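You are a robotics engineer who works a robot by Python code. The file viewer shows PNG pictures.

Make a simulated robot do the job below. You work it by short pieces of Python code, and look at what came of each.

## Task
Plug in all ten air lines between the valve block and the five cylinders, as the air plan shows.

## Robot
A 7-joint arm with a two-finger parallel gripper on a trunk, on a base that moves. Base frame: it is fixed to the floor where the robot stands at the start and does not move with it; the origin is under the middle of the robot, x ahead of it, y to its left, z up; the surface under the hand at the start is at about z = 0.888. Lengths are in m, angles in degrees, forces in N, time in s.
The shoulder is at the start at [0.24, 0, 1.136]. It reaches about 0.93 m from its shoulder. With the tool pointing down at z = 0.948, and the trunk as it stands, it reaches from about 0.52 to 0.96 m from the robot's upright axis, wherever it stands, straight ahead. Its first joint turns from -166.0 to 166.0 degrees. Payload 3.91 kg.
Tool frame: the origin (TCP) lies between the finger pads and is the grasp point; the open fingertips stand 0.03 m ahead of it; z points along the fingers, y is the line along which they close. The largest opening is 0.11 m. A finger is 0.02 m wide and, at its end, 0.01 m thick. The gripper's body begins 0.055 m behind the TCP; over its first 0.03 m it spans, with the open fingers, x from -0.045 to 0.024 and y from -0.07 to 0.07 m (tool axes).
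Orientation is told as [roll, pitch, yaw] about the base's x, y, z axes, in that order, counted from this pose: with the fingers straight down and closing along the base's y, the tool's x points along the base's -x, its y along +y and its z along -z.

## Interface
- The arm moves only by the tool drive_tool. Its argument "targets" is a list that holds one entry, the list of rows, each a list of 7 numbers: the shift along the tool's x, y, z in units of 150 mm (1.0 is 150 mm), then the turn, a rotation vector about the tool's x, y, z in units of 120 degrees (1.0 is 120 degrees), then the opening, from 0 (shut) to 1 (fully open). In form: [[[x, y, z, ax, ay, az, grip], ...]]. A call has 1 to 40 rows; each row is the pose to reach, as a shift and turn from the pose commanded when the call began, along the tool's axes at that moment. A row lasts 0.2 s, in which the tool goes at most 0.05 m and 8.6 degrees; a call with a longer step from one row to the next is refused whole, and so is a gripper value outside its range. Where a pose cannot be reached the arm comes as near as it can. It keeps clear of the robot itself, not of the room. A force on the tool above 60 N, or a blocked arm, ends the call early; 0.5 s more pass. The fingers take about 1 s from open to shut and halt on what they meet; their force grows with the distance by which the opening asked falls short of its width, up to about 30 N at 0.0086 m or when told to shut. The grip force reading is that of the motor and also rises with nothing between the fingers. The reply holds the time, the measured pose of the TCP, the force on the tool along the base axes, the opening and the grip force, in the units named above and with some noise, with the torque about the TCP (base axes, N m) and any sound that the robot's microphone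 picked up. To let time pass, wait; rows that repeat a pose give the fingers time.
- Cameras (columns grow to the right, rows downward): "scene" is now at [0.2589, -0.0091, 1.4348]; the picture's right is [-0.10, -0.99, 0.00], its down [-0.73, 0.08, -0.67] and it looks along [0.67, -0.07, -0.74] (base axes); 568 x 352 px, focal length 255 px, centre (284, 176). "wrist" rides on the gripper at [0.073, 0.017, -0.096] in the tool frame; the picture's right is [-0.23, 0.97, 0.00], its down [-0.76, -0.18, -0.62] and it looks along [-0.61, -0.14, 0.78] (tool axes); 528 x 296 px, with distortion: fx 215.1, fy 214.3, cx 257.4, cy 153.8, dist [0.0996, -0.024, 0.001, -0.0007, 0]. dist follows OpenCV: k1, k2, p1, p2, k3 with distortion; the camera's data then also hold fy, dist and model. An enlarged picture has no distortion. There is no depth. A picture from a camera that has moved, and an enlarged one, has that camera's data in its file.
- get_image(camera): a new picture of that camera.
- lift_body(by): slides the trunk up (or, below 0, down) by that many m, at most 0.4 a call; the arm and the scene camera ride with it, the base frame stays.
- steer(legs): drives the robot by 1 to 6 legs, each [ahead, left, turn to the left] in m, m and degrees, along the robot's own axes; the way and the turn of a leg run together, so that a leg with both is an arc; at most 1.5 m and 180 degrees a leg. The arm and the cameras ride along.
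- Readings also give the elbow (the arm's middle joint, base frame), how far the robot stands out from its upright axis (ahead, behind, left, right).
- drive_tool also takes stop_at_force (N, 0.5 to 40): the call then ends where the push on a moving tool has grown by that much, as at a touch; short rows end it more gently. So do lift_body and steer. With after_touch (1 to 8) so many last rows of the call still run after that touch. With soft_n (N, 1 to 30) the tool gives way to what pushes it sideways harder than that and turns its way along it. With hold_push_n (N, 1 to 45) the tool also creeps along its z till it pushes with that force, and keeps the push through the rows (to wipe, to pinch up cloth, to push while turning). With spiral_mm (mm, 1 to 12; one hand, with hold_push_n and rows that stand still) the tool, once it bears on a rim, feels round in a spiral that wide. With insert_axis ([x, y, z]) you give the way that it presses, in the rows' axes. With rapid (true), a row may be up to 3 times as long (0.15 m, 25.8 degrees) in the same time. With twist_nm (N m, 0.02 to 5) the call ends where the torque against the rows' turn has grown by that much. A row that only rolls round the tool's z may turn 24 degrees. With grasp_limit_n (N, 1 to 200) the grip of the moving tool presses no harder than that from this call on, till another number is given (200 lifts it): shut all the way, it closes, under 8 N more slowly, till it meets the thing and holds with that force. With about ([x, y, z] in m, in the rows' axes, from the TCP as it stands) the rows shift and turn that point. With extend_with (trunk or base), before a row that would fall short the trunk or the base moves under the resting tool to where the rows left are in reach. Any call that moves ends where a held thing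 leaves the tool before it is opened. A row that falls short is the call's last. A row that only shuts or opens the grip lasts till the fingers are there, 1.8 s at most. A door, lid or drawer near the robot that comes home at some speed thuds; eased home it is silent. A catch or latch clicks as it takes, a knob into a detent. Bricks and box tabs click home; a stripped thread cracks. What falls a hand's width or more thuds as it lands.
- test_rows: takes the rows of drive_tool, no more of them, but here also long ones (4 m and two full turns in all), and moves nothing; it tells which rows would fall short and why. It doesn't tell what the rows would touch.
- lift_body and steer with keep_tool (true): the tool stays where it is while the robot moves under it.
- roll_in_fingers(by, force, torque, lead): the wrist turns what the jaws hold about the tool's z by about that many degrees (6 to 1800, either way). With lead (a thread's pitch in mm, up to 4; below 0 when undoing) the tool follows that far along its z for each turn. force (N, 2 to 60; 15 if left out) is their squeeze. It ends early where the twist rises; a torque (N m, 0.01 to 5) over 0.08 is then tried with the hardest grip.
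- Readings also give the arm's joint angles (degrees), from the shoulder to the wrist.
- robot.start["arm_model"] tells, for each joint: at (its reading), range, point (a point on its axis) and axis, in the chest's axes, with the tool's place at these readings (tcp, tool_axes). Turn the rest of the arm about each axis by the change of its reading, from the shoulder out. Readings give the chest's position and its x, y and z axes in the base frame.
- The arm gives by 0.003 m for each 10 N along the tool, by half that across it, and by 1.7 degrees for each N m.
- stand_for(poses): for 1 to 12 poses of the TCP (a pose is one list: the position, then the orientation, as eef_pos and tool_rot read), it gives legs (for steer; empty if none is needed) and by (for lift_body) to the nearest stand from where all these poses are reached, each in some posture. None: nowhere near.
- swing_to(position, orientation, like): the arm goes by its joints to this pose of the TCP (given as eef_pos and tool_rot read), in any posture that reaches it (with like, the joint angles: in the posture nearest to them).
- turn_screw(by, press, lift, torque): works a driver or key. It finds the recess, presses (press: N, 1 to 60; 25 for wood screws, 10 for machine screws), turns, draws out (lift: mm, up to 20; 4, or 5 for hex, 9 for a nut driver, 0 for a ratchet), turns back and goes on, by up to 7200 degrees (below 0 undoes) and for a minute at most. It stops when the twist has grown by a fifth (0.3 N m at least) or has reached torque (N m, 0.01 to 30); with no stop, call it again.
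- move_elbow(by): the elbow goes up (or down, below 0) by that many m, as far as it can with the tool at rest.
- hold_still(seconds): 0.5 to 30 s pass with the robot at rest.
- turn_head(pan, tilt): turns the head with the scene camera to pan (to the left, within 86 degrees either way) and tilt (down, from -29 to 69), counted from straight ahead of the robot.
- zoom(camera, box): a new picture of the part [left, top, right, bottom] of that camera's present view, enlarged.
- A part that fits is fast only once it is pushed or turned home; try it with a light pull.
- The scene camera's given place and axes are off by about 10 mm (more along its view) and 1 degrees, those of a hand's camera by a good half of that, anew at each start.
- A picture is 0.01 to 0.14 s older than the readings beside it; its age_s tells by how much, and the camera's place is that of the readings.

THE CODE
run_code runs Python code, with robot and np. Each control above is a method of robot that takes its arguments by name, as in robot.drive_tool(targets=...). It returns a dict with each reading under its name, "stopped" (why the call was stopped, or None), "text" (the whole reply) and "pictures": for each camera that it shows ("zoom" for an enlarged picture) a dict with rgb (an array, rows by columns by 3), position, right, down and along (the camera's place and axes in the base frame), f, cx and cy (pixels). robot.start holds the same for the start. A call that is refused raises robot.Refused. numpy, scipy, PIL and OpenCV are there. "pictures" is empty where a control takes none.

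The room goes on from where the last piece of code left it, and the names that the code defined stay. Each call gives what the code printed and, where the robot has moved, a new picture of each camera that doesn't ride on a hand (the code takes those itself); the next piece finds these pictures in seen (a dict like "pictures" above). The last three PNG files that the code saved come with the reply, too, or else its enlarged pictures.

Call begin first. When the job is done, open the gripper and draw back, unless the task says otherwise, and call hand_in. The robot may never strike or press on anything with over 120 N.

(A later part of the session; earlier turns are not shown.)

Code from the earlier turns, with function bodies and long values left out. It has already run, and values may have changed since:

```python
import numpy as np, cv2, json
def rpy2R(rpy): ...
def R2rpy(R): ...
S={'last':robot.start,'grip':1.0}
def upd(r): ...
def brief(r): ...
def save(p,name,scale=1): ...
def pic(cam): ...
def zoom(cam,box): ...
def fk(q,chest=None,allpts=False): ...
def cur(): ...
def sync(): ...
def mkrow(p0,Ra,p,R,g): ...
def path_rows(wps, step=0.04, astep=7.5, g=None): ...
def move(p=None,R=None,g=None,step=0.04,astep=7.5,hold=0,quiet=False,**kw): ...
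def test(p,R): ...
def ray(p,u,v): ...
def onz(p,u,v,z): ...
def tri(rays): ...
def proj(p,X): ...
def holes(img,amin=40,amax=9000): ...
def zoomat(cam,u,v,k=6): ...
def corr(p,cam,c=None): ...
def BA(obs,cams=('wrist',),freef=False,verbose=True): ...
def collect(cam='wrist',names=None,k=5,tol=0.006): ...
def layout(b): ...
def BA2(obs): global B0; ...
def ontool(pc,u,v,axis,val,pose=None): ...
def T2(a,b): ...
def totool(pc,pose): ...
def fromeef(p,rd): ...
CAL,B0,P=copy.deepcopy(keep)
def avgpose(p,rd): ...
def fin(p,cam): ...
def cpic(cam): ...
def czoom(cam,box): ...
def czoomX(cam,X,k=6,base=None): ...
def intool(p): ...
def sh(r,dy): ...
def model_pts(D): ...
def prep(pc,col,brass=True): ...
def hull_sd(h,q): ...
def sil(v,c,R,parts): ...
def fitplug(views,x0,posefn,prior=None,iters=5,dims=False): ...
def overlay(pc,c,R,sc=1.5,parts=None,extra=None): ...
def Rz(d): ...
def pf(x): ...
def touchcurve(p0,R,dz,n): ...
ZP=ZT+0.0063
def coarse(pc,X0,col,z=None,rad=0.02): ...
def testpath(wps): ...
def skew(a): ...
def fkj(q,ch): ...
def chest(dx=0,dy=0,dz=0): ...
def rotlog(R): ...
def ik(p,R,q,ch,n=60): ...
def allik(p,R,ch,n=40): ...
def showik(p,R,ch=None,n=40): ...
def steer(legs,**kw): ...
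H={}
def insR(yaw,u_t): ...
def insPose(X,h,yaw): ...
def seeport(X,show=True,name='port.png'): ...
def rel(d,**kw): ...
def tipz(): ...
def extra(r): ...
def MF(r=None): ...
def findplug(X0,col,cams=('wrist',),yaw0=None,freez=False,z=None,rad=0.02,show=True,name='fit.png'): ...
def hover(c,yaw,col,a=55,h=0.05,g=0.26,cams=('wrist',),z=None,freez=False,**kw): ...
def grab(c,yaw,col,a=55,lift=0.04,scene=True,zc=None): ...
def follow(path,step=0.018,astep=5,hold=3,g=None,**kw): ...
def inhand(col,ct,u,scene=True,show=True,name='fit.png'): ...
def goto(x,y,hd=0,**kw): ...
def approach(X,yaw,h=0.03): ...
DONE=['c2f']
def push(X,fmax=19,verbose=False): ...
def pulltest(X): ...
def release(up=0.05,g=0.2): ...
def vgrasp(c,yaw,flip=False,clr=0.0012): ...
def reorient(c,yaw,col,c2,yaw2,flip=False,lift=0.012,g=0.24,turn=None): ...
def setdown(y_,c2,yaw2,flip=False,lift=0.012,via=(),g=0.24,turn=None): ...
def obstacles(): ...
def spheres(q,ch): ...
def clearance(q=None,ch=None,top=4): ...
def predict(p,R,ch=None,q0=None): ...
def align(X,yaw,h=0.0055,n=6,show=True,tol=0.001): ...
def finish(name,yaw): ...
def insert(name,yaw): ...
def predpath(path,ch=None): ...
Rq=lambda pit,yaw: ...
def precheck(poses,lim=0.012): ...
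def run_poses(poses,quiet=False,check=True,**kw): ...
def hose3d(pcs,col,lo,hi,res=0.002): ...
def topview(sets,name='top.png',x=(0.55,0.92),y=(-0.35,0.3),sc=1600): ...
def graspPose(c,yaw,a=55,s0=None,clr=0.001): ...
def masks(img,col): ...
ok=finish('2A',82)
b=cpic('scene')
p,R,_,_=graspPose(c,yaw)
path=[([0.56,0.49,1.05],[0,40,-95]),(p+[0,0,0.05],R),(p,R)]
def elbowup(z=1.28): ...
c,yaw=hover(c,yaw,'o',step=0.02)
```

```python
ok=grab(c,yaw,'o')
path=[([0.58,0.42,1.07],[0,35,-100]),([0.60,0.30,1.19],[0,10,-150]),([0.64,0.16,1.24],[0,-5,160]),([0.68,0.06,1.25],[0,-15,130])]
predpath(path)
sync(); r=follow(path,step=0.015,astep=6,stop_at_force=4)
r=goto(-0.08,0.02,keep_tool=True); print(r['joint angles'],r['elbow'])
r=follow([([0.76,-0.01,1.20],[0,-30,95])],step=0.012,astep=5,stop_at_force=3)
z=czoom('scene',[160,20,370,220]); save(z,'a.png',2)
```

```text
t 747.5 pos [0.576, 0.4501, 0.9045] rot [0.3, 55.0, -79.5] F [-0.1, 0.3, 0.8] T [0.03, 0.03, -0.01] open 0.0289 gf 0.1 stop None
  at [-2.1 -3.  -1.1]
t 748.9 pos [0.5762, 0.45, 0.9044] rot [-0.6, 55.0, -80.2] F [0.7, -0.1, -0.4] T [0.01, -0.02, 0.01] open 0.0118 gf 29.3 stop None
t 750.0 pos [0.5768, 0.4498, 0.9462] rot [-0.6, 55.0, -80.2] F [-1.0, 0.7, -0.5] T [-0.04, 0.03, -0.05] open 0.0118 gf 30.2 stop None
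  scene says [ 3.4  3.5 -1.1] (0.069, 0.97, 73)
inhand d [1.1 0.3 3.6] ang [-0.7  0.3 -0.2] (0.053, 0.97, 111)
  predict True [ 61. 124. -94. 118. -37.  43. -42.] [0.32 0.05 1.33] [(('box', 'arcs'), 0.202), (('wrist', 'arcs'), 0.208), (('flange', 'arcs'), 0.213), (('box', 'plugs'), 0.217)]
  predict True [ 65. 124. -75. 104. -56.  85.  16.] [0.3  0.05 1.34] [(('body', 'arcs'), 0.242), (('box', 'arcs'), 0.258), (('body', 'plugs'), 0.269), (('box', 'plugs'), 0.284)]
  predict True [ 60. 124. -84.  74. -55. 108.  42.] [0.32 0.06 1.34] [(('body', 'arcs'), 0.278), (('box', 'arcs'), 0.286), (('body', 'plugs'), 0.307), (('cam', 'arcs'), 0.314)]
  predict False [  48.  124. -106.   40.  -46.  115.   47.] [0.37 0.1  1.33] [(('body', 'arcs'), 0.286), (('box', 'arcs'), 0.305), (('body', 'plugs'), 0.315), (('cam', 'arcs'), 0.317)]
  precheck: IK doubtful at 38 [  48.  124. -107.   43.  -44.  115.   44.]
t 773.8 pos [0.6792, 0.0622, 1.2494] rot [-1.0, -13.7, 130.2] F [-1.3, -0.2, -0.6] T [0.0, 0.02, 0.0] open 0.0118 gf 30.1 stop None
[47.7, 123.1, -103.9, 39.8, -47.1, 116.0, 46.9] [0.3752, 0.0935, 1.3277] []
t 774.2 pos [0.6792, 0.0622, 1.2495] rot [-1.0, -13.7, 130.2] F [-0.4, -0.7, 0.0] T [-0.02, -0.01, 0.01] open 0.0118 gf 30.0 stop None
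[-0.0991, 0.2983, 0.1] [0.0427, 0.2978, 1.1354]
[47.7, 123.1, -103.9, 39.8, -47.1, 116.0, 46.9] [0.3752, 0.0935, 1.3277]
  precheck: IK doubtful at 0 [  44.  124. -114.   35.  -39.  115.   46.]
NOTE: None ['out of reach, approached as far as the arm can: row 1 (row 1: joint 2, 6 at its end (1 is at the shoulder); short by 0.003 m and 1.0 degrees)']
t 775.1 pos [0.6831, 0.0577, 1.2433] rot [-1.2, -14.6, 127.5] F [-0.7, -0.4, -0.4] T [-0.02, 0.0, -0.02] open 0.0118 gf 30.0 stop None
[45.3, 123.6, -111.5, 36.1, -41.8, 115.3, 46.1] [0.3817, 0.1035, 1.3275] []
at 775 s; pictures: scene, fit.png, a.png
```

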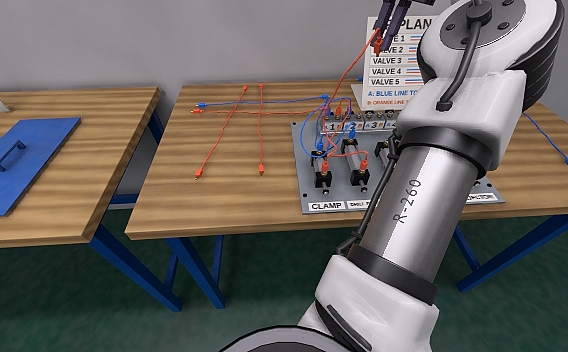

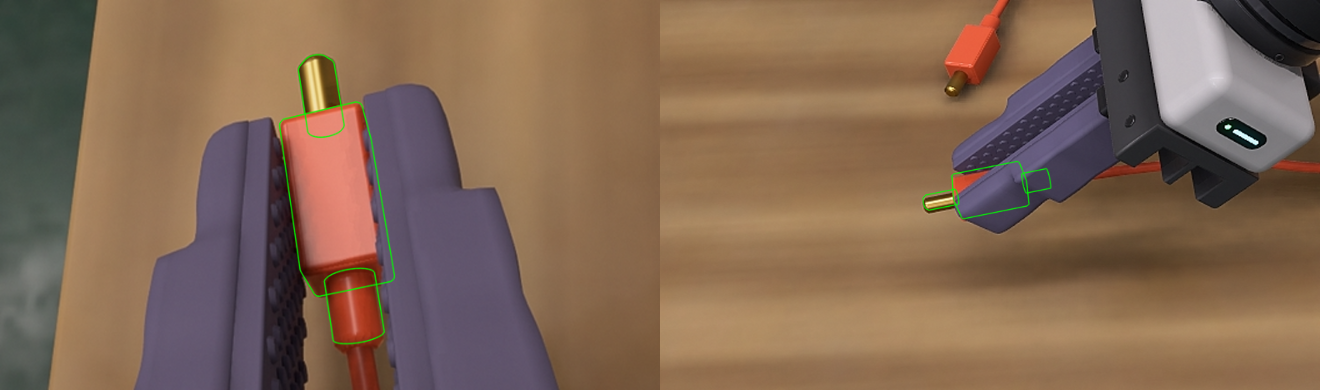

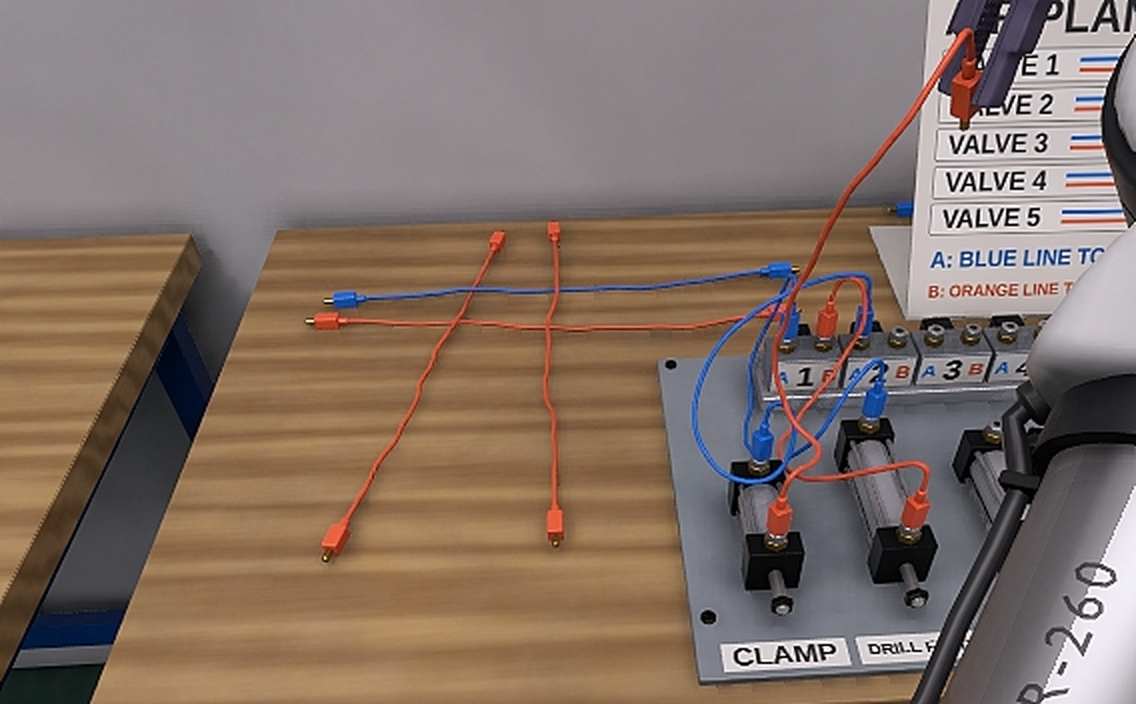

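```python
sync(); r=follow([([0.67,0.08,1.19],[0,-10,135])],step=0.012,astep=5)
r=goto(-0.08,0.02,keep_tool=True); print(r['joint angles'],r['elbow'],extra(r))
path=[([0.78,0.04,1.16],[0,-30,95]),([0.83,0.0,1.09],[0,-35,84]),insPose(P['2B']+[0,-0.008,0],0.03,82)]
predpath(path+[insPose(P['2B'],-0.012,82)])
r=follow(path,step=0.012,astep=5,stop_at_force=3)
c_t,u_t,q=inhand('o',H['ct']+0.002*H['ut'],H['ut']); H.update(c=c_t,u=u_t)
z=czoom('scene',[210,90,330,200]); save(z,'a.png',2)
save(cpic('wrist'),'w.png',2)
```

```text
t 776.7 pos [0.6698, 0.081, 1.1914] rot [-0.3, -10.0, 135.2] F [0.6, 0.6, -0.1] T [0.0, -0.02, 0.01] open 0.0118 gf 30.2 stop None
[56.8, 122.9, -100.4, 61.2, -48.5, 103.7, 49.9] [0.3392, 0.0622, 1.3281] []
t 783.1 pos [0.6699, 0.081, 1.1916] rot [-0.3, -10.0, 135.1] F [0.0, 0.7, 0.0] T [0.0, -0.03, 0.01] open 0.0118 gf 29.9 stop None
[-0.0776, 0.0191, 0.1] [0.0613, 0.019, 1.1369]
[42.3, 124.6, -89.7, 81.1, -45.8, 95.7, 86.4] [0.4048, -0.1557, 1.3409] []
  predict True [ 38. 114. -97.  58. -38.  89. 107.] [ 0.44 -0.16  1.28] [(('body', 'arcs'), 0.18), (('body', 'card'), 0.197), (('box', 'arcs'), 0.207), (('body', 'plugs'), 0.209)]
  predict True [  37.  106. -100.   51.  -39.   82.  107.] [ 0.46 -0.16  1.23] [(('body', 'arcs'), 0.127), (('body', 'card'), 0.127), (('box', 'arcs'), 0.139), (('body', 'plugs'), 0.152)]
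  predict True [  40.  101. -101.   53.  -40.   77.  105.] [ 0.45 -0.18  1.2 ] [(('box', 'arcs'), 0.097), (('body', 'arcs'), 0.099), (('cam', 'valve'), 0.1), (('body', 'valve'), 0.106)]
  predict True [  40.   98. -103.   55.  -42.   73.  104.] [ 0.46 -0.18  1.18] [(('cam', 'valve'), 0.061), (('box', 'arcs'), 0.064), (('body', 'valve'), 0.065), (('body', 'arcs'), 0.074)]
t 795.3 pos [0.8298, -0.027, 1.0257] rot [0.5, -35.2, 82.0] F [0.8, -0.1, -0.4] T [-0.01, -0.01, 0.01] open 0.0118 gf 29.8 stop None
[40.5, 95.4, -90.2, 52.8, -52.2, 81.5, 108.6] [0.4574, -0.1885, 1.1683] []
  scene says [-0.8 -0.3  1.3] (0.064, 0.92, 90)
inhand d [ 0.9  0.5 -0. ] ang [-0.2 -0.8 -0.9] (0.047, 0.98, 82)
at 795 s; pictures: scene, fit.png, a.png, w.png
```

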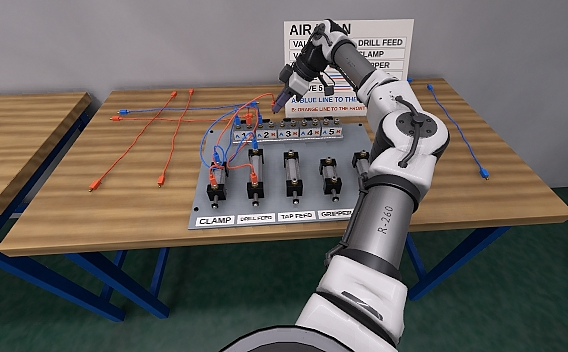

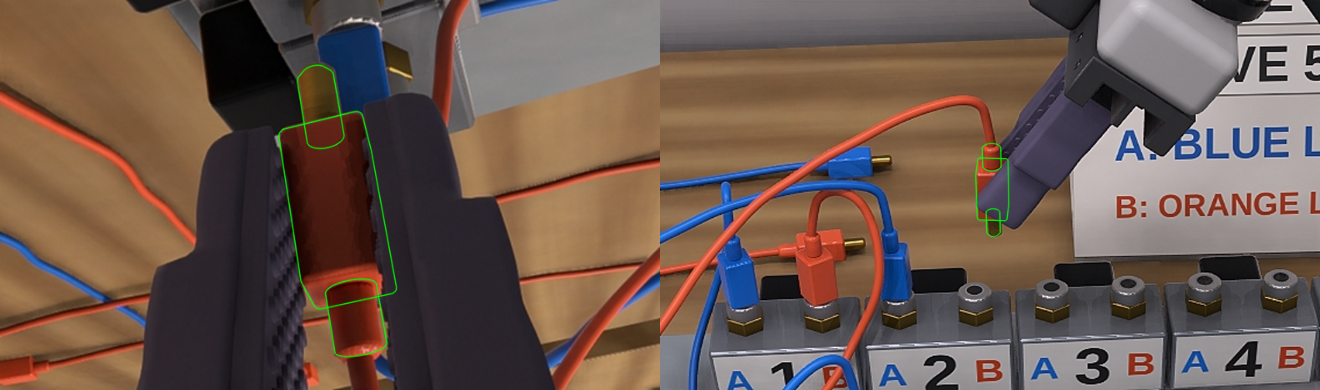

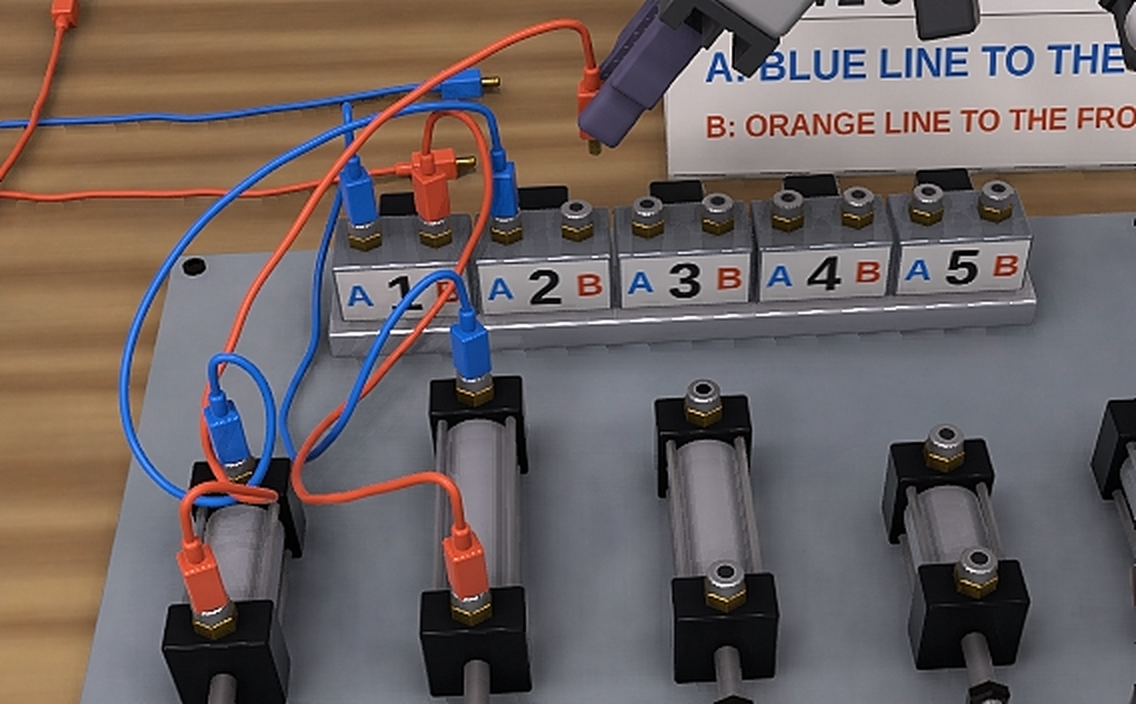

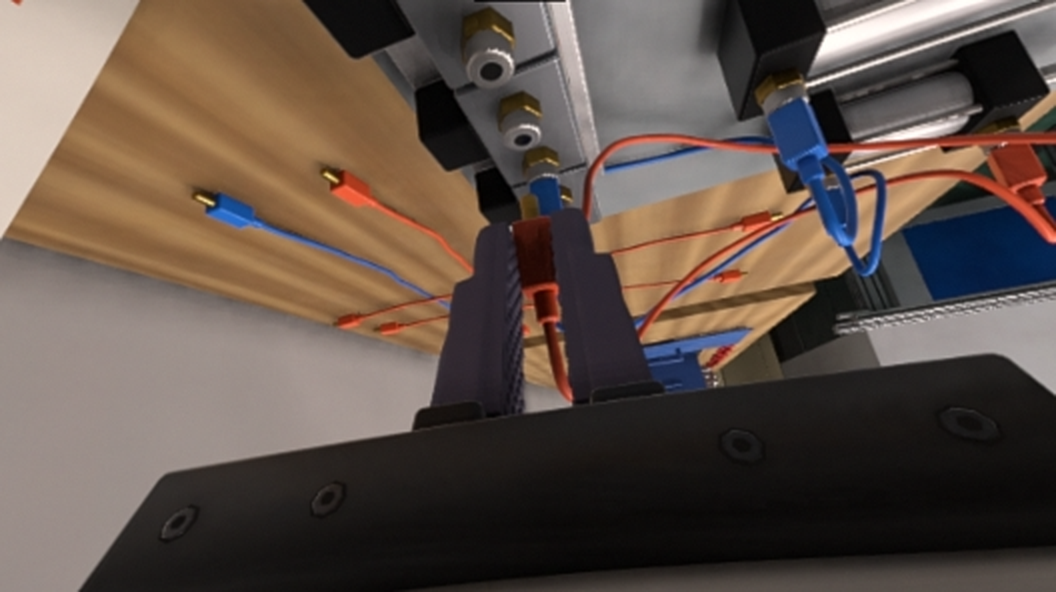

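```python
ok=insert('2B',82)
if ok:
    release()
    z=czoom('scene',[190,90,330,210]); save(z,'a.png',2)
print(DONE)
```

```text
tip-port (along,lat,up) mm [-9.7 -1.3 30.7] elev 38
seen-port (along,lat) mm 0.1 0.5 axes [11.1 18.1]
tip-port (along,lat,up) mm [-0.5 -1.3  5.9] elev 33
seen-port (along,lat) mm -1.5 -0.5 axes [11.3 20.2]
  err mm [-0.9 -0.1 -0.4] ang 0.28
   -10.5 [ 2.22 -0.36  9.01] ['heard: snap']
push [(3.5, -0.2), (2.2, 0.2), (-0.6, -0.2), (-1.3, 0.5), (-1.8, 1.9), (-3.5, 3.9), (-6.8, 4.6), (-6.3, 7.0), (-5.7, 8.9), (-7.5, 11.5), (-10.5, 9.0), (-11.3, 11.6), (-11.3, 15.3), (-11.4, 18.4), (-11.5, 21.0)] snap True F [-0.39 -0.5  20.97] tip [  0.9  -0.5 -11.5]
tip-port (along,lat,up) mm [ -0.3  -1.  -11.5] elev 27
hole not seen
pull True [-2.61 -0.03 -2.54] moved 0.2 []
t 819.1 pos [0.8257, -0.0604, 1.0541] rot [0.7, -34.2, 81.5] F [-0.5, -0.1, 0.3] T [-0.03, 0.01, 0.0] open 0.0219 gf 0.1 stop None
['c2f', '1A', 'c2r', '1B', 'c1f', 'c1r', '2A', '2B']
at 819 s; pictures: scene, port.png, a.png
```

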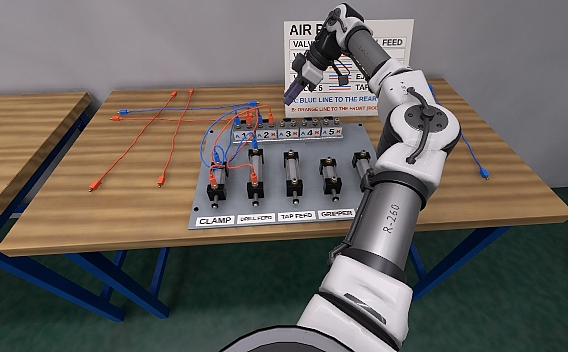

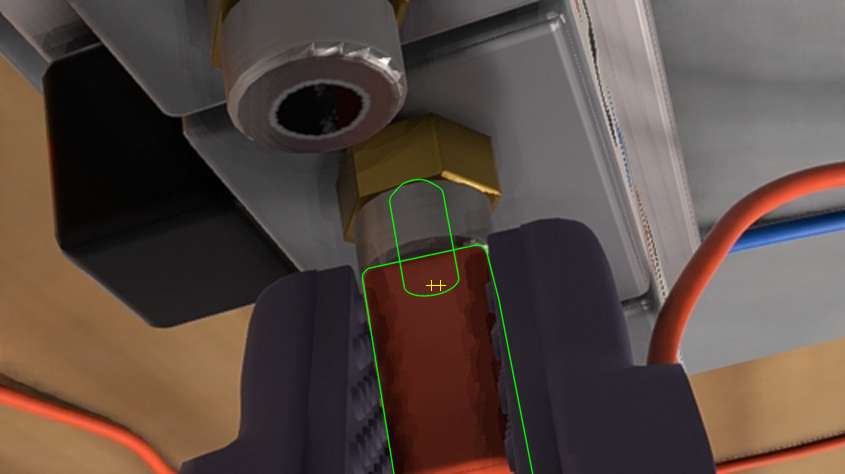

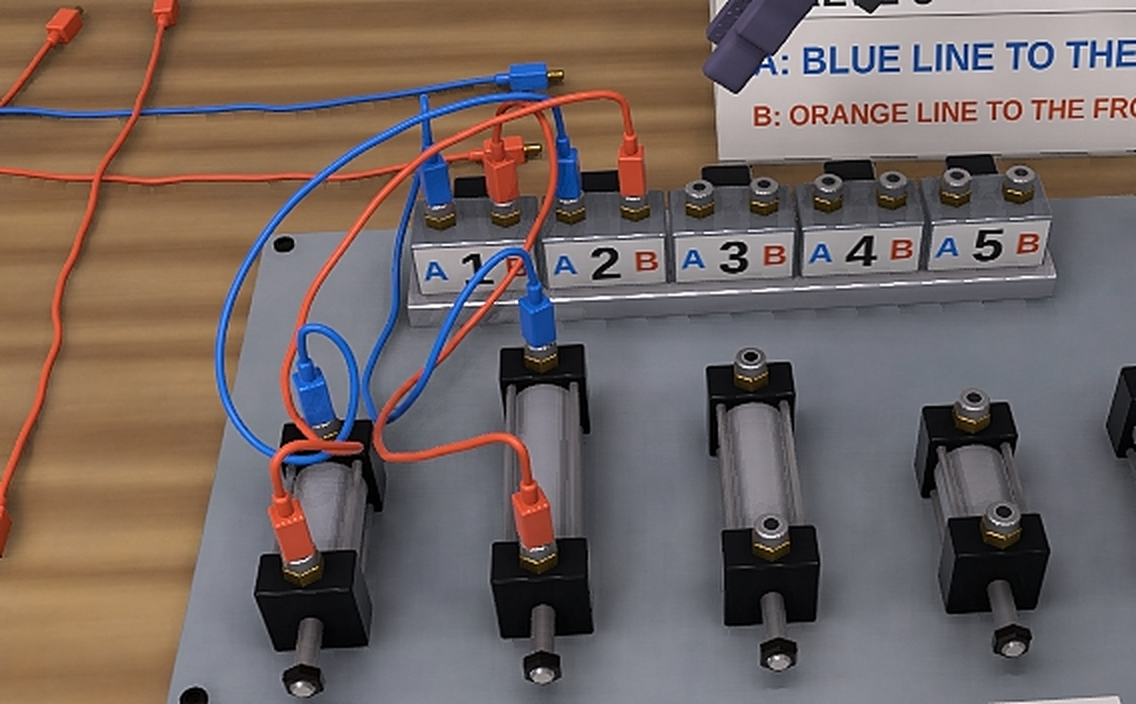

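```python
sync(); r=follow([([0.74,-0.06,1.16],[0,-20,110]),([0.64,0.0,1.17],[0,0,180]),([0.60,0.06,1.16],[0,10,-100]),([0.57,0.11,1.15],[0,20,-8])],step=0.03,astep=7.5,g=0.26)
r=goto(-0.03,-0.72)
c,yaw,_=findplug([0.626,-0.589],'b',('scene',),rad=0.02,yaw0=171,show=False)
z=czoom('scene',[100,60,330,200]); save(z,'a.png',2)
c,yaw=hover(c,yaw,'b',step=0.03); predict(*graspPose(c,yaw)[:2])
```

```text
t 828.2 pos [0.5702, 0.1111, 1.1515] rot [0.1, 20.3, -8.0] F [-0.3, -0.8, -0.2] T [0.01, -0.01, -0.05] open 0.0289 gf 0.0 stop None
[41.6, 105.9, -73.1, 97.3, -51.3, 110.5, -105.6] [0.4424, -0.1837, 1.2444] []
t 834.4 pos [0.6165, -0.6281, 1.151] rot [0.0, 20.3, -8.6] F [0.8, -0.3, 0.1] T [-0.04, -0.01, 0.0] open 0.0289 gf 0.1 stop None
[-0.0334, -0.7157, -0.3] [0.1058, -0.7172, 1.1369]
plug [ 625.1 -587.1  885.2  169.5   -0.4   -0.3] (0.042, 0.98, 205)
t 836.7 pos [0.6416, -0.5907, 0.9576] rot [0.0, 55.0, -10.5] F [-0.3, 0.3, 0.1] T [0.0, -0.04, 0.01] open 0.0289 gf 0.0 stop None
[28.0, 90.0, -99.7, 75.9, -40.3, 109.8, -117.6] [0.538, -0.8593, 1.1313]
plug [ 623.2 -587.8  884.9  169.    -0.2    0. ] (0.044, 0.98, 200)
  predict True [  28.   86. -103.   75.  -44.  107. -120.] [ 0.54 -0.86  1.1 ] [(('body', 'table'), 0.041), (('flange', 'table'), 0.057), (('wrist', 'table'), 0.075), (('fore', 'table'), 0.1)]
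at 837 s; pictures: scene, a.png, fit.png
```

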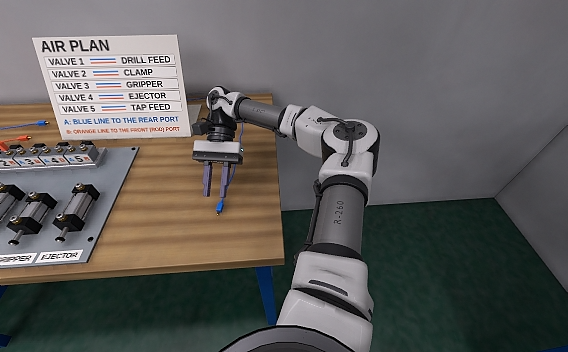

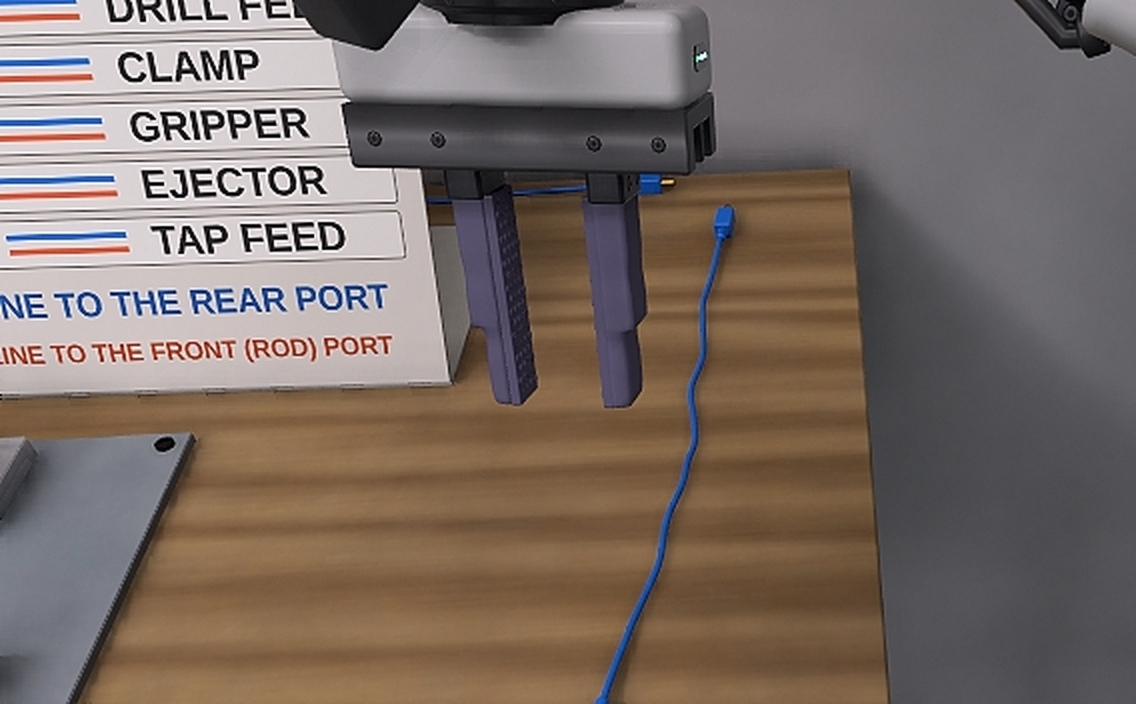

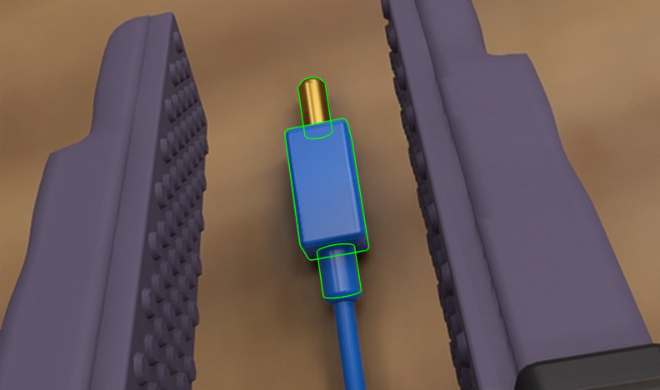

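```python
ok=grab(c,yaw,'b')
sync(); r=follow([([0.58,-0.54,1.0],[0,30,-15])],step=0.015)
r=steer([[-0.14,0.14,0]])
z=czoom('scene',[150,60,400,230]); save(z,'a.png',2)
r=steer([[-0.12,0.14,0]])
z=czoom('scene',[180,60,430,230]); save(z,'b.png',2)
```

```text
t 839.0 pos [0.6386, -0.5926, 0.9066] rot [0.7, 55.2, -10.5] F [-0.5, 0.2, -0.4] T [0.01, 0.0, 0.02] open 0.0289 gf 0.1 stop None
  at [-1.1 -1.6  1. ]
t 840.6 pos [0.6386, -0.5925, 0.9066] rot [0.7, 55.2, -10.4] F [-0.4, 0.2, 0.4] T [0.0, 0.02, 0.0] open 0.0121 gf 30.5 stop None
t 841.7 pos [0.6402, -0.5916, 0.9474] rot [0.7, 55.2, -10.4] F [0.3, 0.0, -0.1] T [0.0, 0.02, -0.01] open 0.0121 gf 29.8 stop None
  scene says [0.  0.1 2.4] (0.128, 0.85, 89)
inhand d [-1.3  0.7 -0.8] ang [ 0.2 -0.3 -0.7] (0.035, 1.0, 82)
t 843.8 pos [0.5779, -0.5407, 1.0004] rot [0.1, 29.7, -15.0] F [-0.1, 0.1, 0.0] T [0.02, -0.06, -0.02] open 0.0121 gf 30.4 stop None
[34.3, 102.8, -93.9, 104.8, -48.9, 86.9, -98.6] [0.5145, -0.8895, 1.2143] []
t 845.8 pos [0.4407, -0.3991, 1.0015] rot [0.1, 29.7, -14.9] F [-0.6, 0.5, 0.5] T [0.02, 0.02, 0.01] open 0.0121 gf 30.4 stop None
[-0.1695, -0.5726, -0.2] [-0.0302, -0.5752, 1.138]
t 847.7 pos [0.3238, -0.259, 0.9997] rot [0.0, 29.8, -15.1] F [-0.1, -0.8, -0.5] T [0.07, -0.04, -0.01] open 0.0121 gf 30.0 stop None
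[-0.2876, -0.4325, -0.4] [-0.1464, -0.435, 1.1383]
at 848 s; pictures: scene, fit.png, a.png, b.png
```

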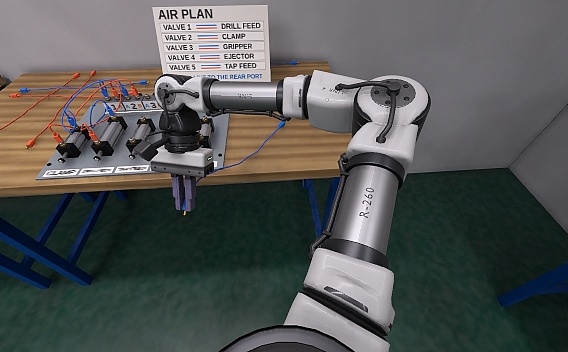

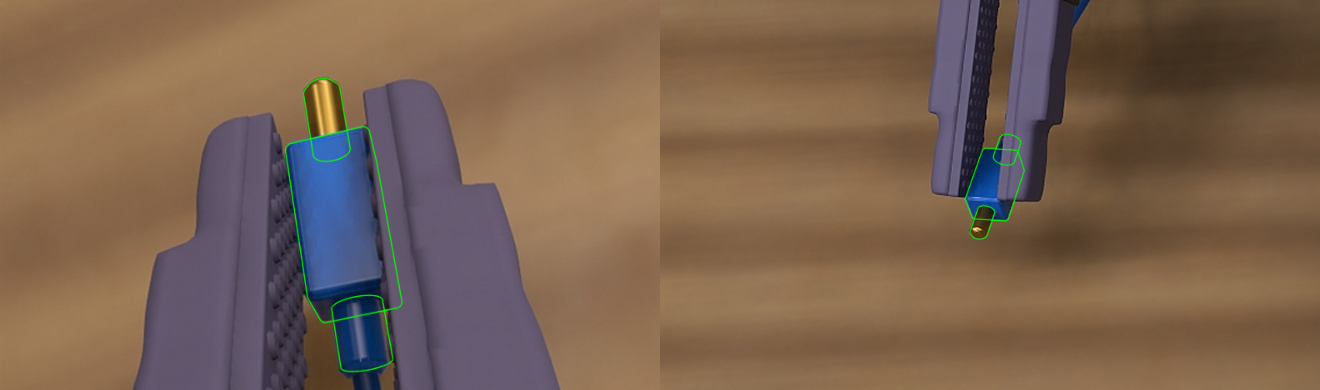

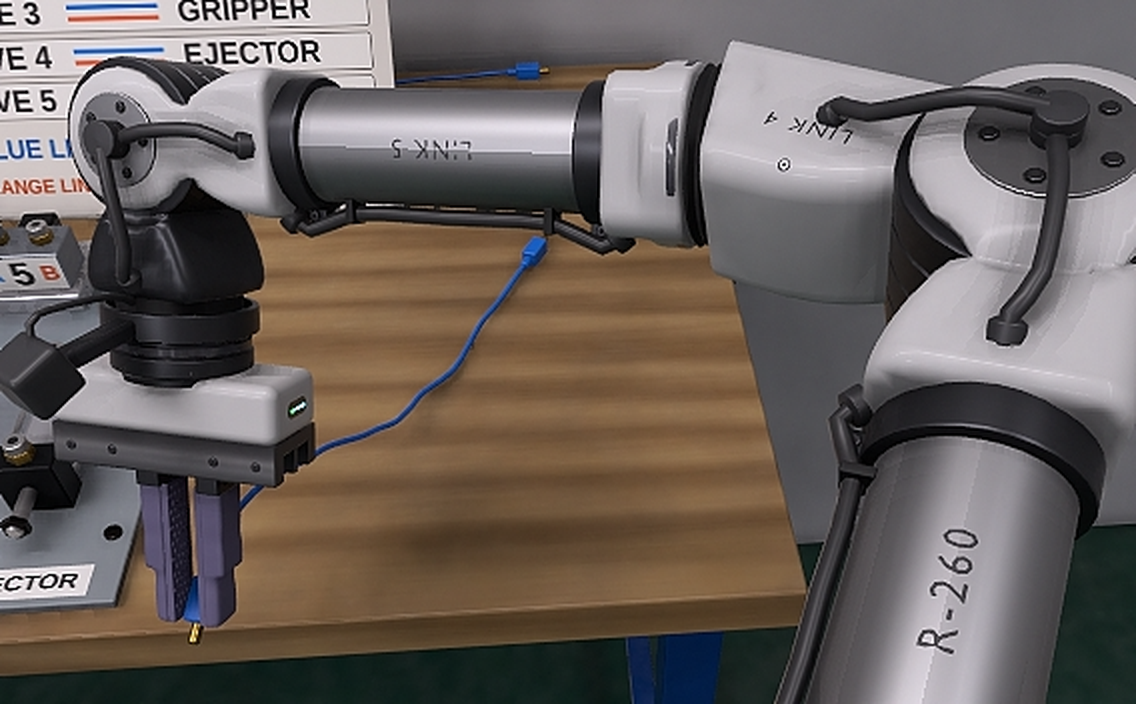

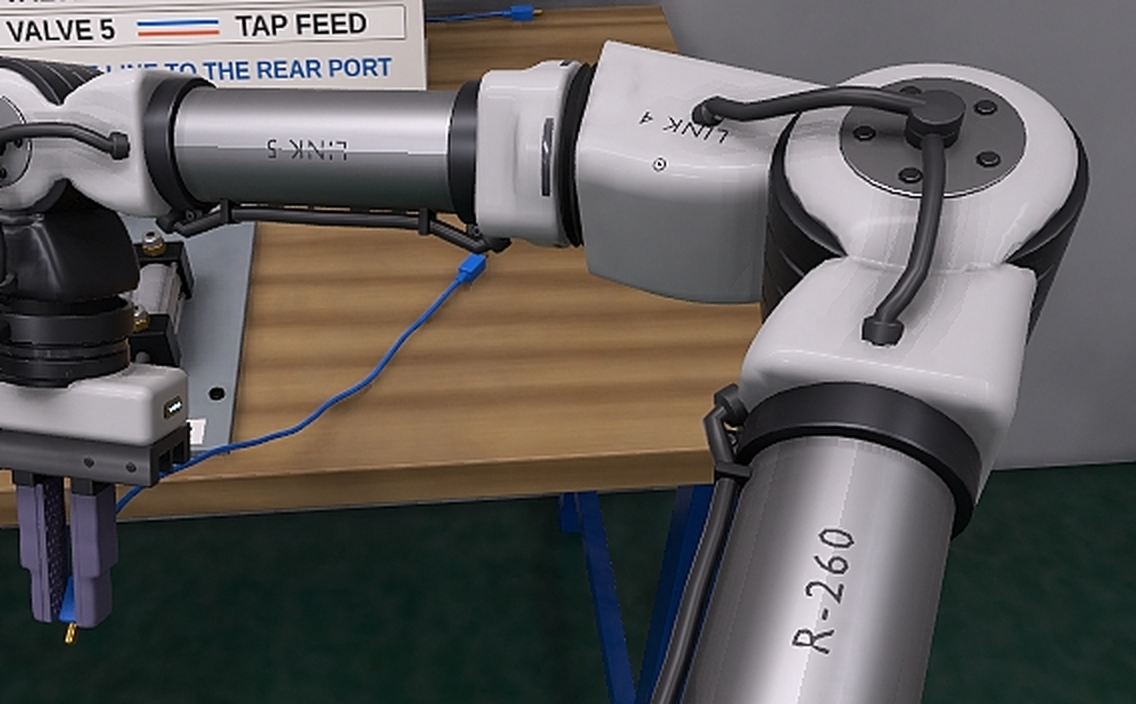

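```python
sync(); r=follow([([0.45,-0.28,1.06],[0,0,-15]),([0.55,-0.25,1.09],[0,-25,-15])],step=0.015)
r=goto(-0.10,-0.22,keep_tool=True); print(r['joint angles'],r['elbow'])
path=[([0.65,-0.14,1.07],[0,-35,-10]),insPose(P['c4r'],0.03,-10)]
predpath(path+[insPose(P['c4r'],-0.012,-10)])
r=follow(path,step=0.012)
z=czoom('scene',[200,110,420,240]); save(z,'a.png',2)
save(cpic('wrist'),'w.png',2)
```

```text
t 852.7 pos [0.5503, -0.2462, 1.091] rot [0.1, -25.3, -15.2] F [0.2, 0.0, 0.4] T [0.0, 0.05, -0.01] open 0.0121 gf 30.4 stop None
[22.4, 110.6, -91.3, 86.8, -94.2, 85.1, -100.0] [0.2768, -0.5325, 1.2649] []
t 859.0 pos [0.5518, -0.252, 1.0899] rot [0.2, -25.0, -15.2] F [-0.6, 0.0, 0.1] T [0.03, -0.05, 0.01] open 0.0121 gf 29.8 stop None
[-0.0962, -0.2204, -0.2] [0.0419, -0.2238, 1.1391]
[72.4, 109.5, -72.9, 132.6, -88.9, 83.7, -100.3] [0.2765, -0.5334, 1.2684]
  predict True [  48.  111.  -86.  121. -105.   79.  -92.] [ 0.39 -0.45  1.27] [(('body', 'arcs'), 0.159), (('body', 'cyl'), 0.159), (('cam', 'cyl'), 0.167), (('body', 'plugs'), 0.179)]
  predict True [  47.  107.  -93.  122. -112.   76.  -88.] [ 0.4  -0.45  1.25] [(('body', 'cyl'), 0.102), (('cam', 'cyl'), 0.119), (('box', 'cyl'), 0.127), (('body', 'arcs'), 0.131)]
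  predict True [  46.  104.  -98.  123. -118.   75.  -86.] [ 0.41 -0.45  1.22] [(('body', 'cyl'), 0.061), (('box', 'cyl'), 0.085), (('cam', 'cyl'), 0.088), (('flange', 'cyl'), 0.093)]
t 863.3 pos [0.6524, -0.1411, 1.0143] rot [0.7, -34.5, -10.6] F [-0.6, 0.6, 0.2] T [0.01, 0.02, 0.02] open 0.0121 gf 30.2 stop None
[47.1, 104.2, -90.6, 122.0, -113.2, 79.6, -90.0] [0.4048, -0.4584, 1.2261] []
at 863 s; pictures: scene, a.png, w.png
```

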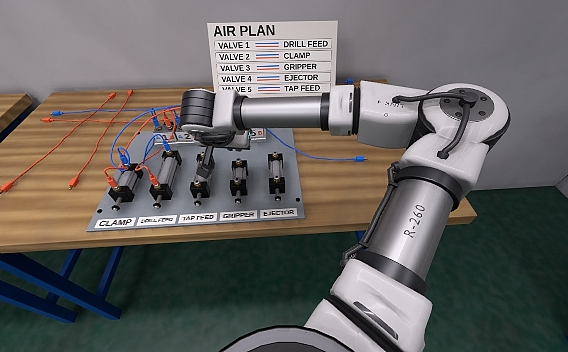

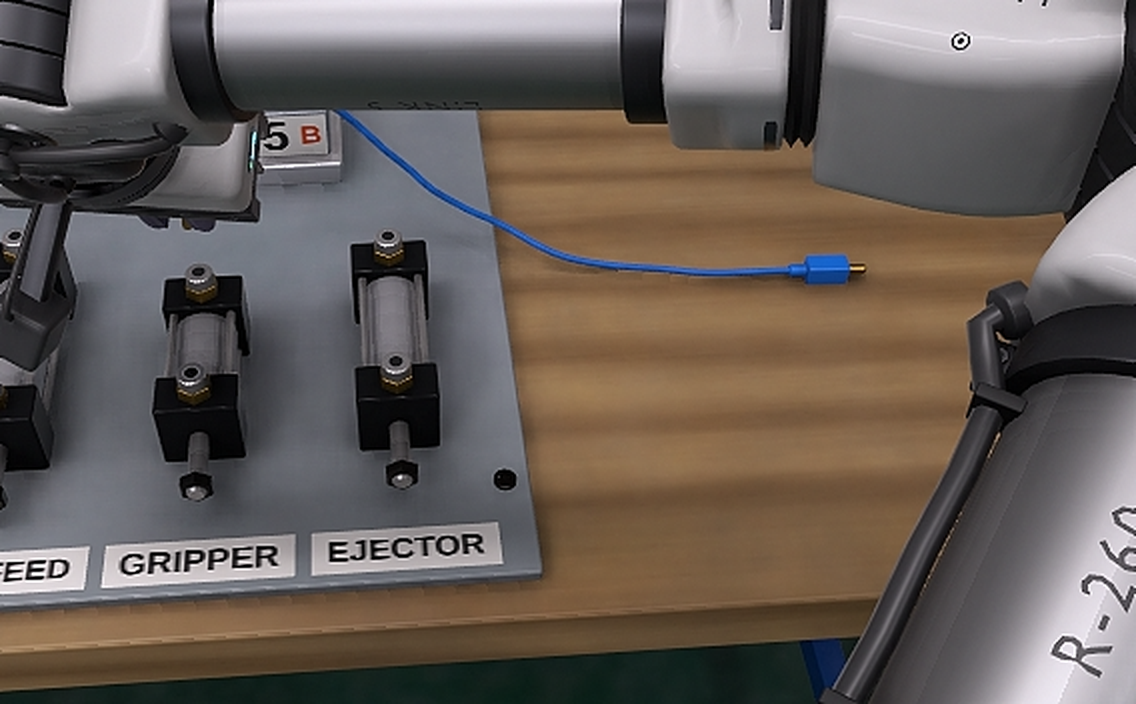

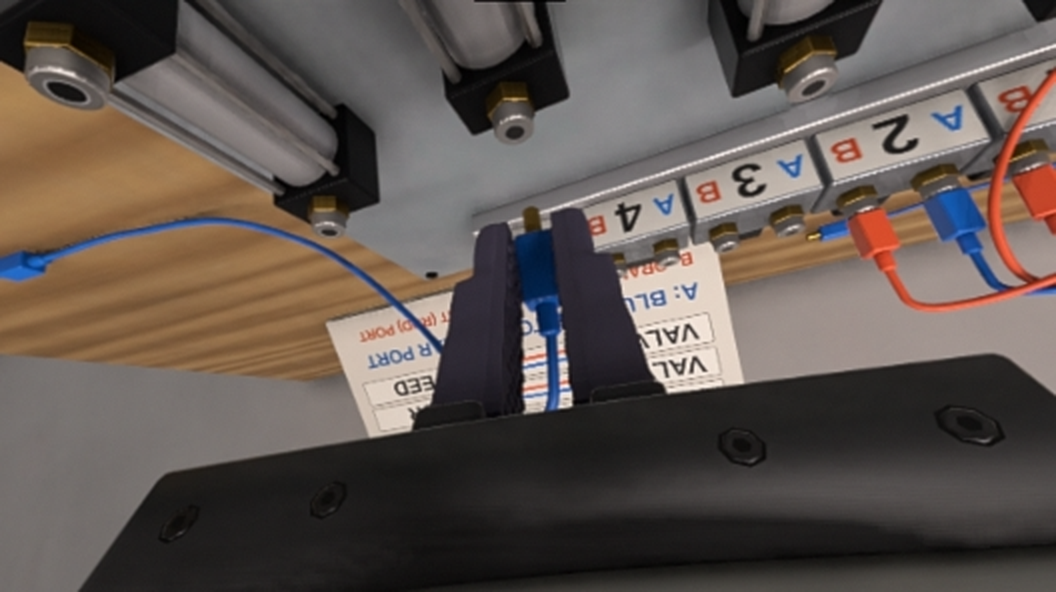

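```python
ok=insert('c4r',-10)
if ok:
    release()
    b=cpic('scene'); c,yaw,_=findplug(onz(b,360,159,ZP),'b',('scene',),rad=0.03,name='a.png')
    bx,by,_=S['last']['robot x, y, heading']
    for a in (55,50):
      for X_,Y_ in ((-0.05,-0.3),(-0.05,-0.55)):
        p,R,_,_=graspPose(c,yaw,a); ch=chest(X_-bx,Y_-by); print(a,X_,Y_)
        for q,e,m in sorted(allik(p,R,ch,25),key=lambda t:-t[1][2])[:4]: print('  ',q.round(),e.round(2),round(m),clearance(q,ch,2))
```

```text
tip-port (along,lat,up) mm [ 1.4  1.1 30.9] elev 39
seen-port (along,lat) mm 0.0 0.2 axes [12.7 18.7]
tip-port (along,lat,up) mm [-1.8 -0.4  4.9] elev 31
seen-port (along,lat) mm -1.3 0.2 axes [10.1 19. ]
  err mm [1.3 0.3 0.6] ang 0.38
tip-port (along,lat,up) mm [-1.8 -0.4  4.9] elev 31
seen-port (along,lat) mm -1.3 0.1 axes [10.1 19.2]
  err mm [1.2 0.2 0.6] ang 0.38
tip-port (along,lat,up) mm [-0.4 -0.9  4.1] elev 31
seen-port (along,lat) mm -2.1 -0.5 axes [10.4 19.5]
  err mm [-0.6  0.6  1.4] ang 0.38
   -10.1 [ 0.24 -1.32 11.37] ['heard: snap']
push [(3.5, -0.4), (2.0, -0.4), (-1.6, -0.3), (-2.1, 0.6), (-3.1, 3.5), (-5.4, 3.8), (-6.5, 5.7), (-7.1, 7.6), (-7.1, 10.0), (-7.4, 11.4), (-10.1, 11.4), (-10.1, 16.6), (-10.1, 19.6)] snap True F [ 0.23 -1.89 19.61] tip [  1.1  -0.4 -10.1]
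tip-port (along,lat,up) mm [  1.2  -0.1 -10.1] elev 25
hole not seen
pull True [-0.47 -0.24 -2.64] moved -0.0 []
t 886.7 pos [0.6059, -0.1338, 1.0435] rot [0.7, -34.8, -10.6] F [-0.1, -0.4, 0.2] T [0.0, 0.03, 0.03] open 0.0217 gf 0.1 stop None
plug [ 698.7 -501.4  885.1  -94.    -0.1    0.5] (0.051, 0.97, 211)
55 -0.05 -0.3
   [-25. 118. 144.  96. -35.  43. 127.] [ 0.5  -0.18  1.28] 3 [(('wrist', 'cyl'), 0.04), (('body', 'table'), 0.041)]
   [  32.  115. -137.   96.  -97.   90.  149.] [ 0.49 -0.47  1.26] 9 [(('wrist', 'cyl'), 0.04), (('body', 'table'), 0.041)]
   [-33. 112. 132.  96. 163. -38. -66.] [ 0.49 -0.14  1.25] 1 [(('wrist', 'cyl'), 0.04), (('body', 'table'), 0.041)]
   [-42. 100. 116.  96.  16.  38.  90.] [ 0.48 -0.09  1.18] 24 [(('wrist', 'cyl'), 0.04), (('body', 'table'), 0.041)]
55 -0.05 -0.55
   [-46. 115. 147.  83. 161. -66. -51.] [ 0.44 -0.32  1.26] 0 [(('wrist', 'cyl'), 0.04), (('body', 'table'), 0.041)]
   [-48. 114. 144.  83. 164. -66. -53.] [ 0.43 -0.32  1.25] 0 [(('wrist', 'cyl'), 0.04), (('body', 'table'), 0.041)]
   [-48. 114. 144.  83. 164. -66. -53.] [ 0.43 -0.31  1.25] 0 [(('wrist', 'cyl'), 0.04), (('body', 'table'), 0.041)]
   [-54. 109. 134.  83.  -5.  64. 120.] [ 0.42 -0.29  1.23] 13 [(('wrist', 'cyl'), 0.04), (('body', 'table'), 0.041)]
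50 -0.05 -0.3
   [-22. 122. 147.  97. 145. -41. -56.] [ 0.49 -0.2   1.3 ] 0 [(('body', 'table'), 0.048), (('wrist', 'cyl'), 0.059)]
   [-23. 121. 146.  96. -34.  40. 123.] [ 0.49 -0.2   1.3 ] 1 [(('body', 'table'), 0.048), (('wrist', 'cyl'), 0.059)]
   [  34.  117. -136.   97.   86.  -86.  -33.] [ 0.48 -0.47  1.27] 7 [(('body', 'table'), 0.048), (('wrist', 'cyl'), 0.059)]
   [  39.  112. -129.   97. -100.   92.  147.] [ 0.47 -0.5   1.25] 12 [(('body', 'table'), 0.048), (('wrist', 'cyl'), 0.059)]
50 -0.05 -0.55
   [-45. 117. 147.  86. 163. -62. -53.] [ 0.44 -0.33  1.28] 0 [(('body', 'table'), 0.048), (('wrist', 'cyl'), 0.059)]
   [   3.  114. -139.   86.  -75.   94.  158.] [ 0.53 -0.55  1.26] 8 [(('body', 'table'), 0.048), (('wrist', 'cyl'), 0.059)]
   [-57. 107. 126.  86.   8.  61. 110.] [ 0.4  -0.28  1.22] 17 [(('body', 'table'), 0.048), (('wrist', 'cyl'), 0.059)]
   [ -66.   87.  102.   86. -140.  -70.  -91.] [ 0.37 -0.24  1.11] 24 [(('body', 'table'), 0.048), (('wrist', 'cyl'), 0.059)]
at 887 s; pictures: scene, port.png, a.png
```

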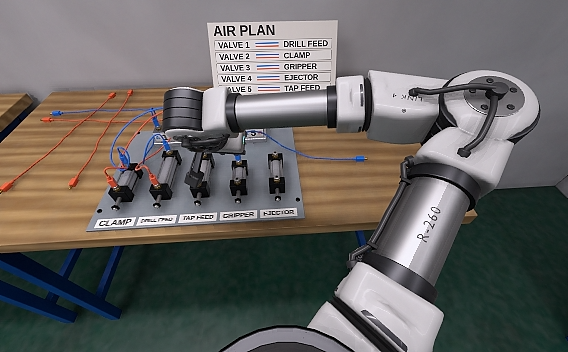

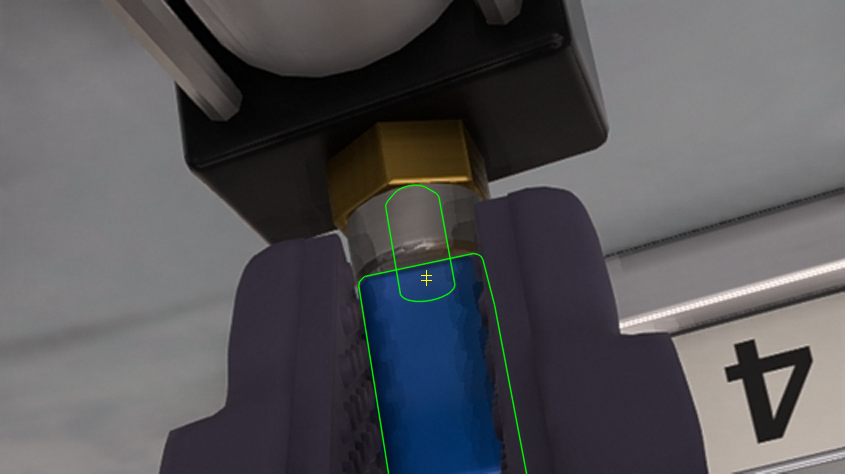

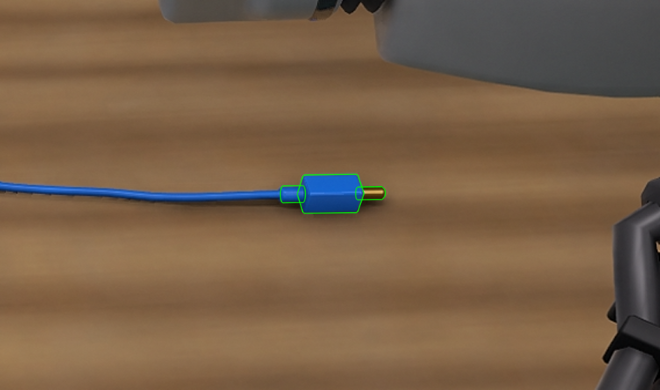

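```python
def seat(name,cam='wrist',k=6):
    X=P[name]; b=cpic(cam); z=czoomX(cam,X+[0,0,0.008],k,b); return z
z1=seat('c4r',k=4); z2=seat('c4r','scene'); z3=seat('c2r','scene')
save(z1,'a.png',1.6); save(np.hstack([z2['rgb'][80:280,180:390],z3['rgb'][80:280,180:390]]),'b.png',2.5)
```

```text
at 887 s; pictures: a.png, b.png
```

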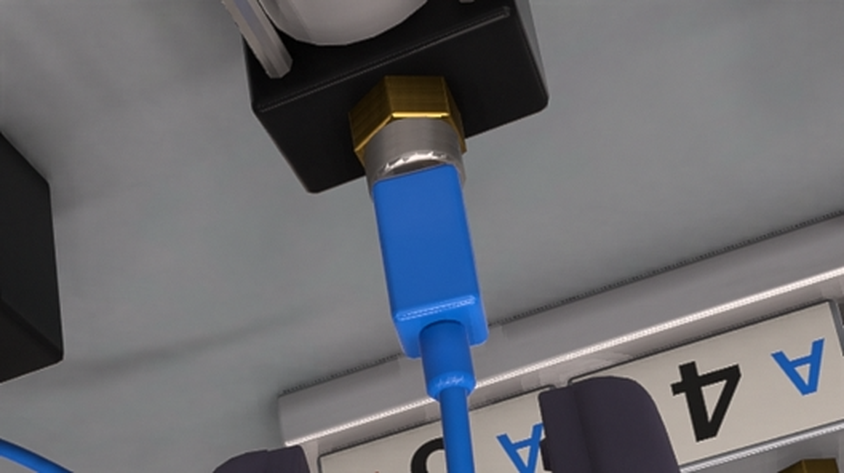

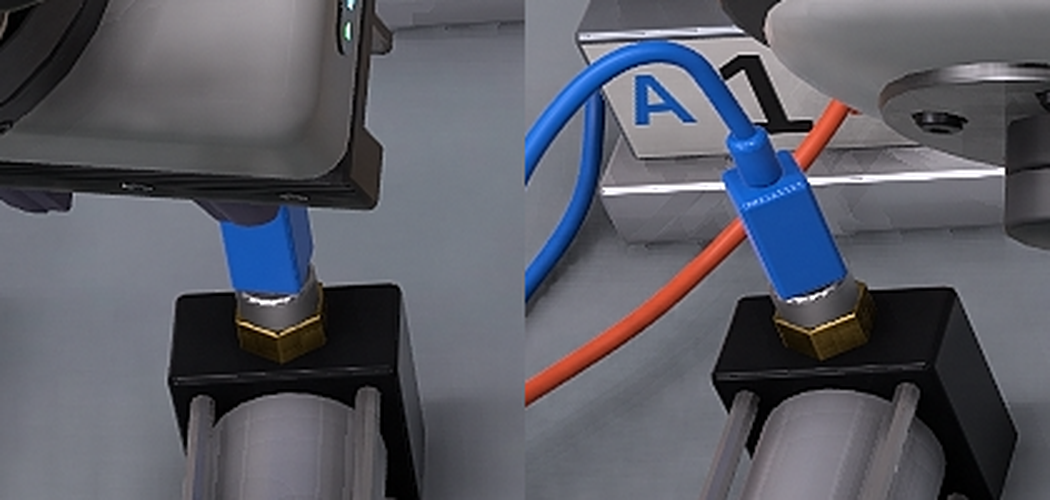

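```python
p,R,_,_=graspPose(c,yaw)
sync(); r=follow([([0.62,-0.22,1.14],[0,-10,-60]),([0.66,-0.36,1.14],[0,5,-150]),([0.69,-0.46,1.10],[0,15,130])],step=0.03,astep=7.5,g=0.26)
r=goto(-0.05,-0.30,keep_tool=True); elbowup(1.3)
path=[([0.70,-0.48,1.02],[0,42,95]),(p+[0,0,0.05],R),(p,R)]
predpath(path)
```

```text
t 894.6 pos [0.6912, -0.4604, 1.0987] rot [-0.2, 14.9, 130.0] F [-0.4, 0.1, 0.6] T [-0.01, 0.01, -0.03] open 0.0291 gf 0.0 stop None
[66.2, 109.0, -86.7, 86.7, -85.3, 89.2, 71.1] [0.3139, -0.5218, 1.2584] []
t 897.2 pos [0.6904, -0.4574, 1.0991] rot [-0.2, 15.1, 130.3] F [-0.6, 0.8, 0.2] T [-0.03, 0.01, 0.03] open 0.0291 gf 0.0 stop None
[-0.0479, -0.3029, 0.0] [0.0871, -0.3013, 1.1402]
elbow [68.8, 114.0, -85.8, 102.2, -80.6, 87.1, 84.3] [0.3409, -0.5934, 1.2941]
  predict True [  53.  116. -108.  103.  -99.   95.  131.] [ 0.41 -0.54  1.29] [(('box', 'cyl'), 0.166), (('body', 'table'), 0.168), (('wrist', 'cyl'), 0.18), (('flange', 'cyl'), 0.182)]
  predict True [  43.  110. -120.   97. -105.  104.  144.] [ 0.46 -0.51  1.25] [(('wrist', 'cyl'), 0.081), (('body', 'table'), 0.091), (('flange', 'cyl'), 0.1), (('flange', 'table'), 0.108)]
  predict True [  41.  105. -123.   95. -108.  102.  147.] [ 0.47 -0.51  1.21] [(('wrist', 'cyl'), 0.04), (('body', 'table'), 0.041), (('flange', 'table'), 0.058), (('flange', 'cyl'), 0.066)]
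at 898 s; pictures: scene
```

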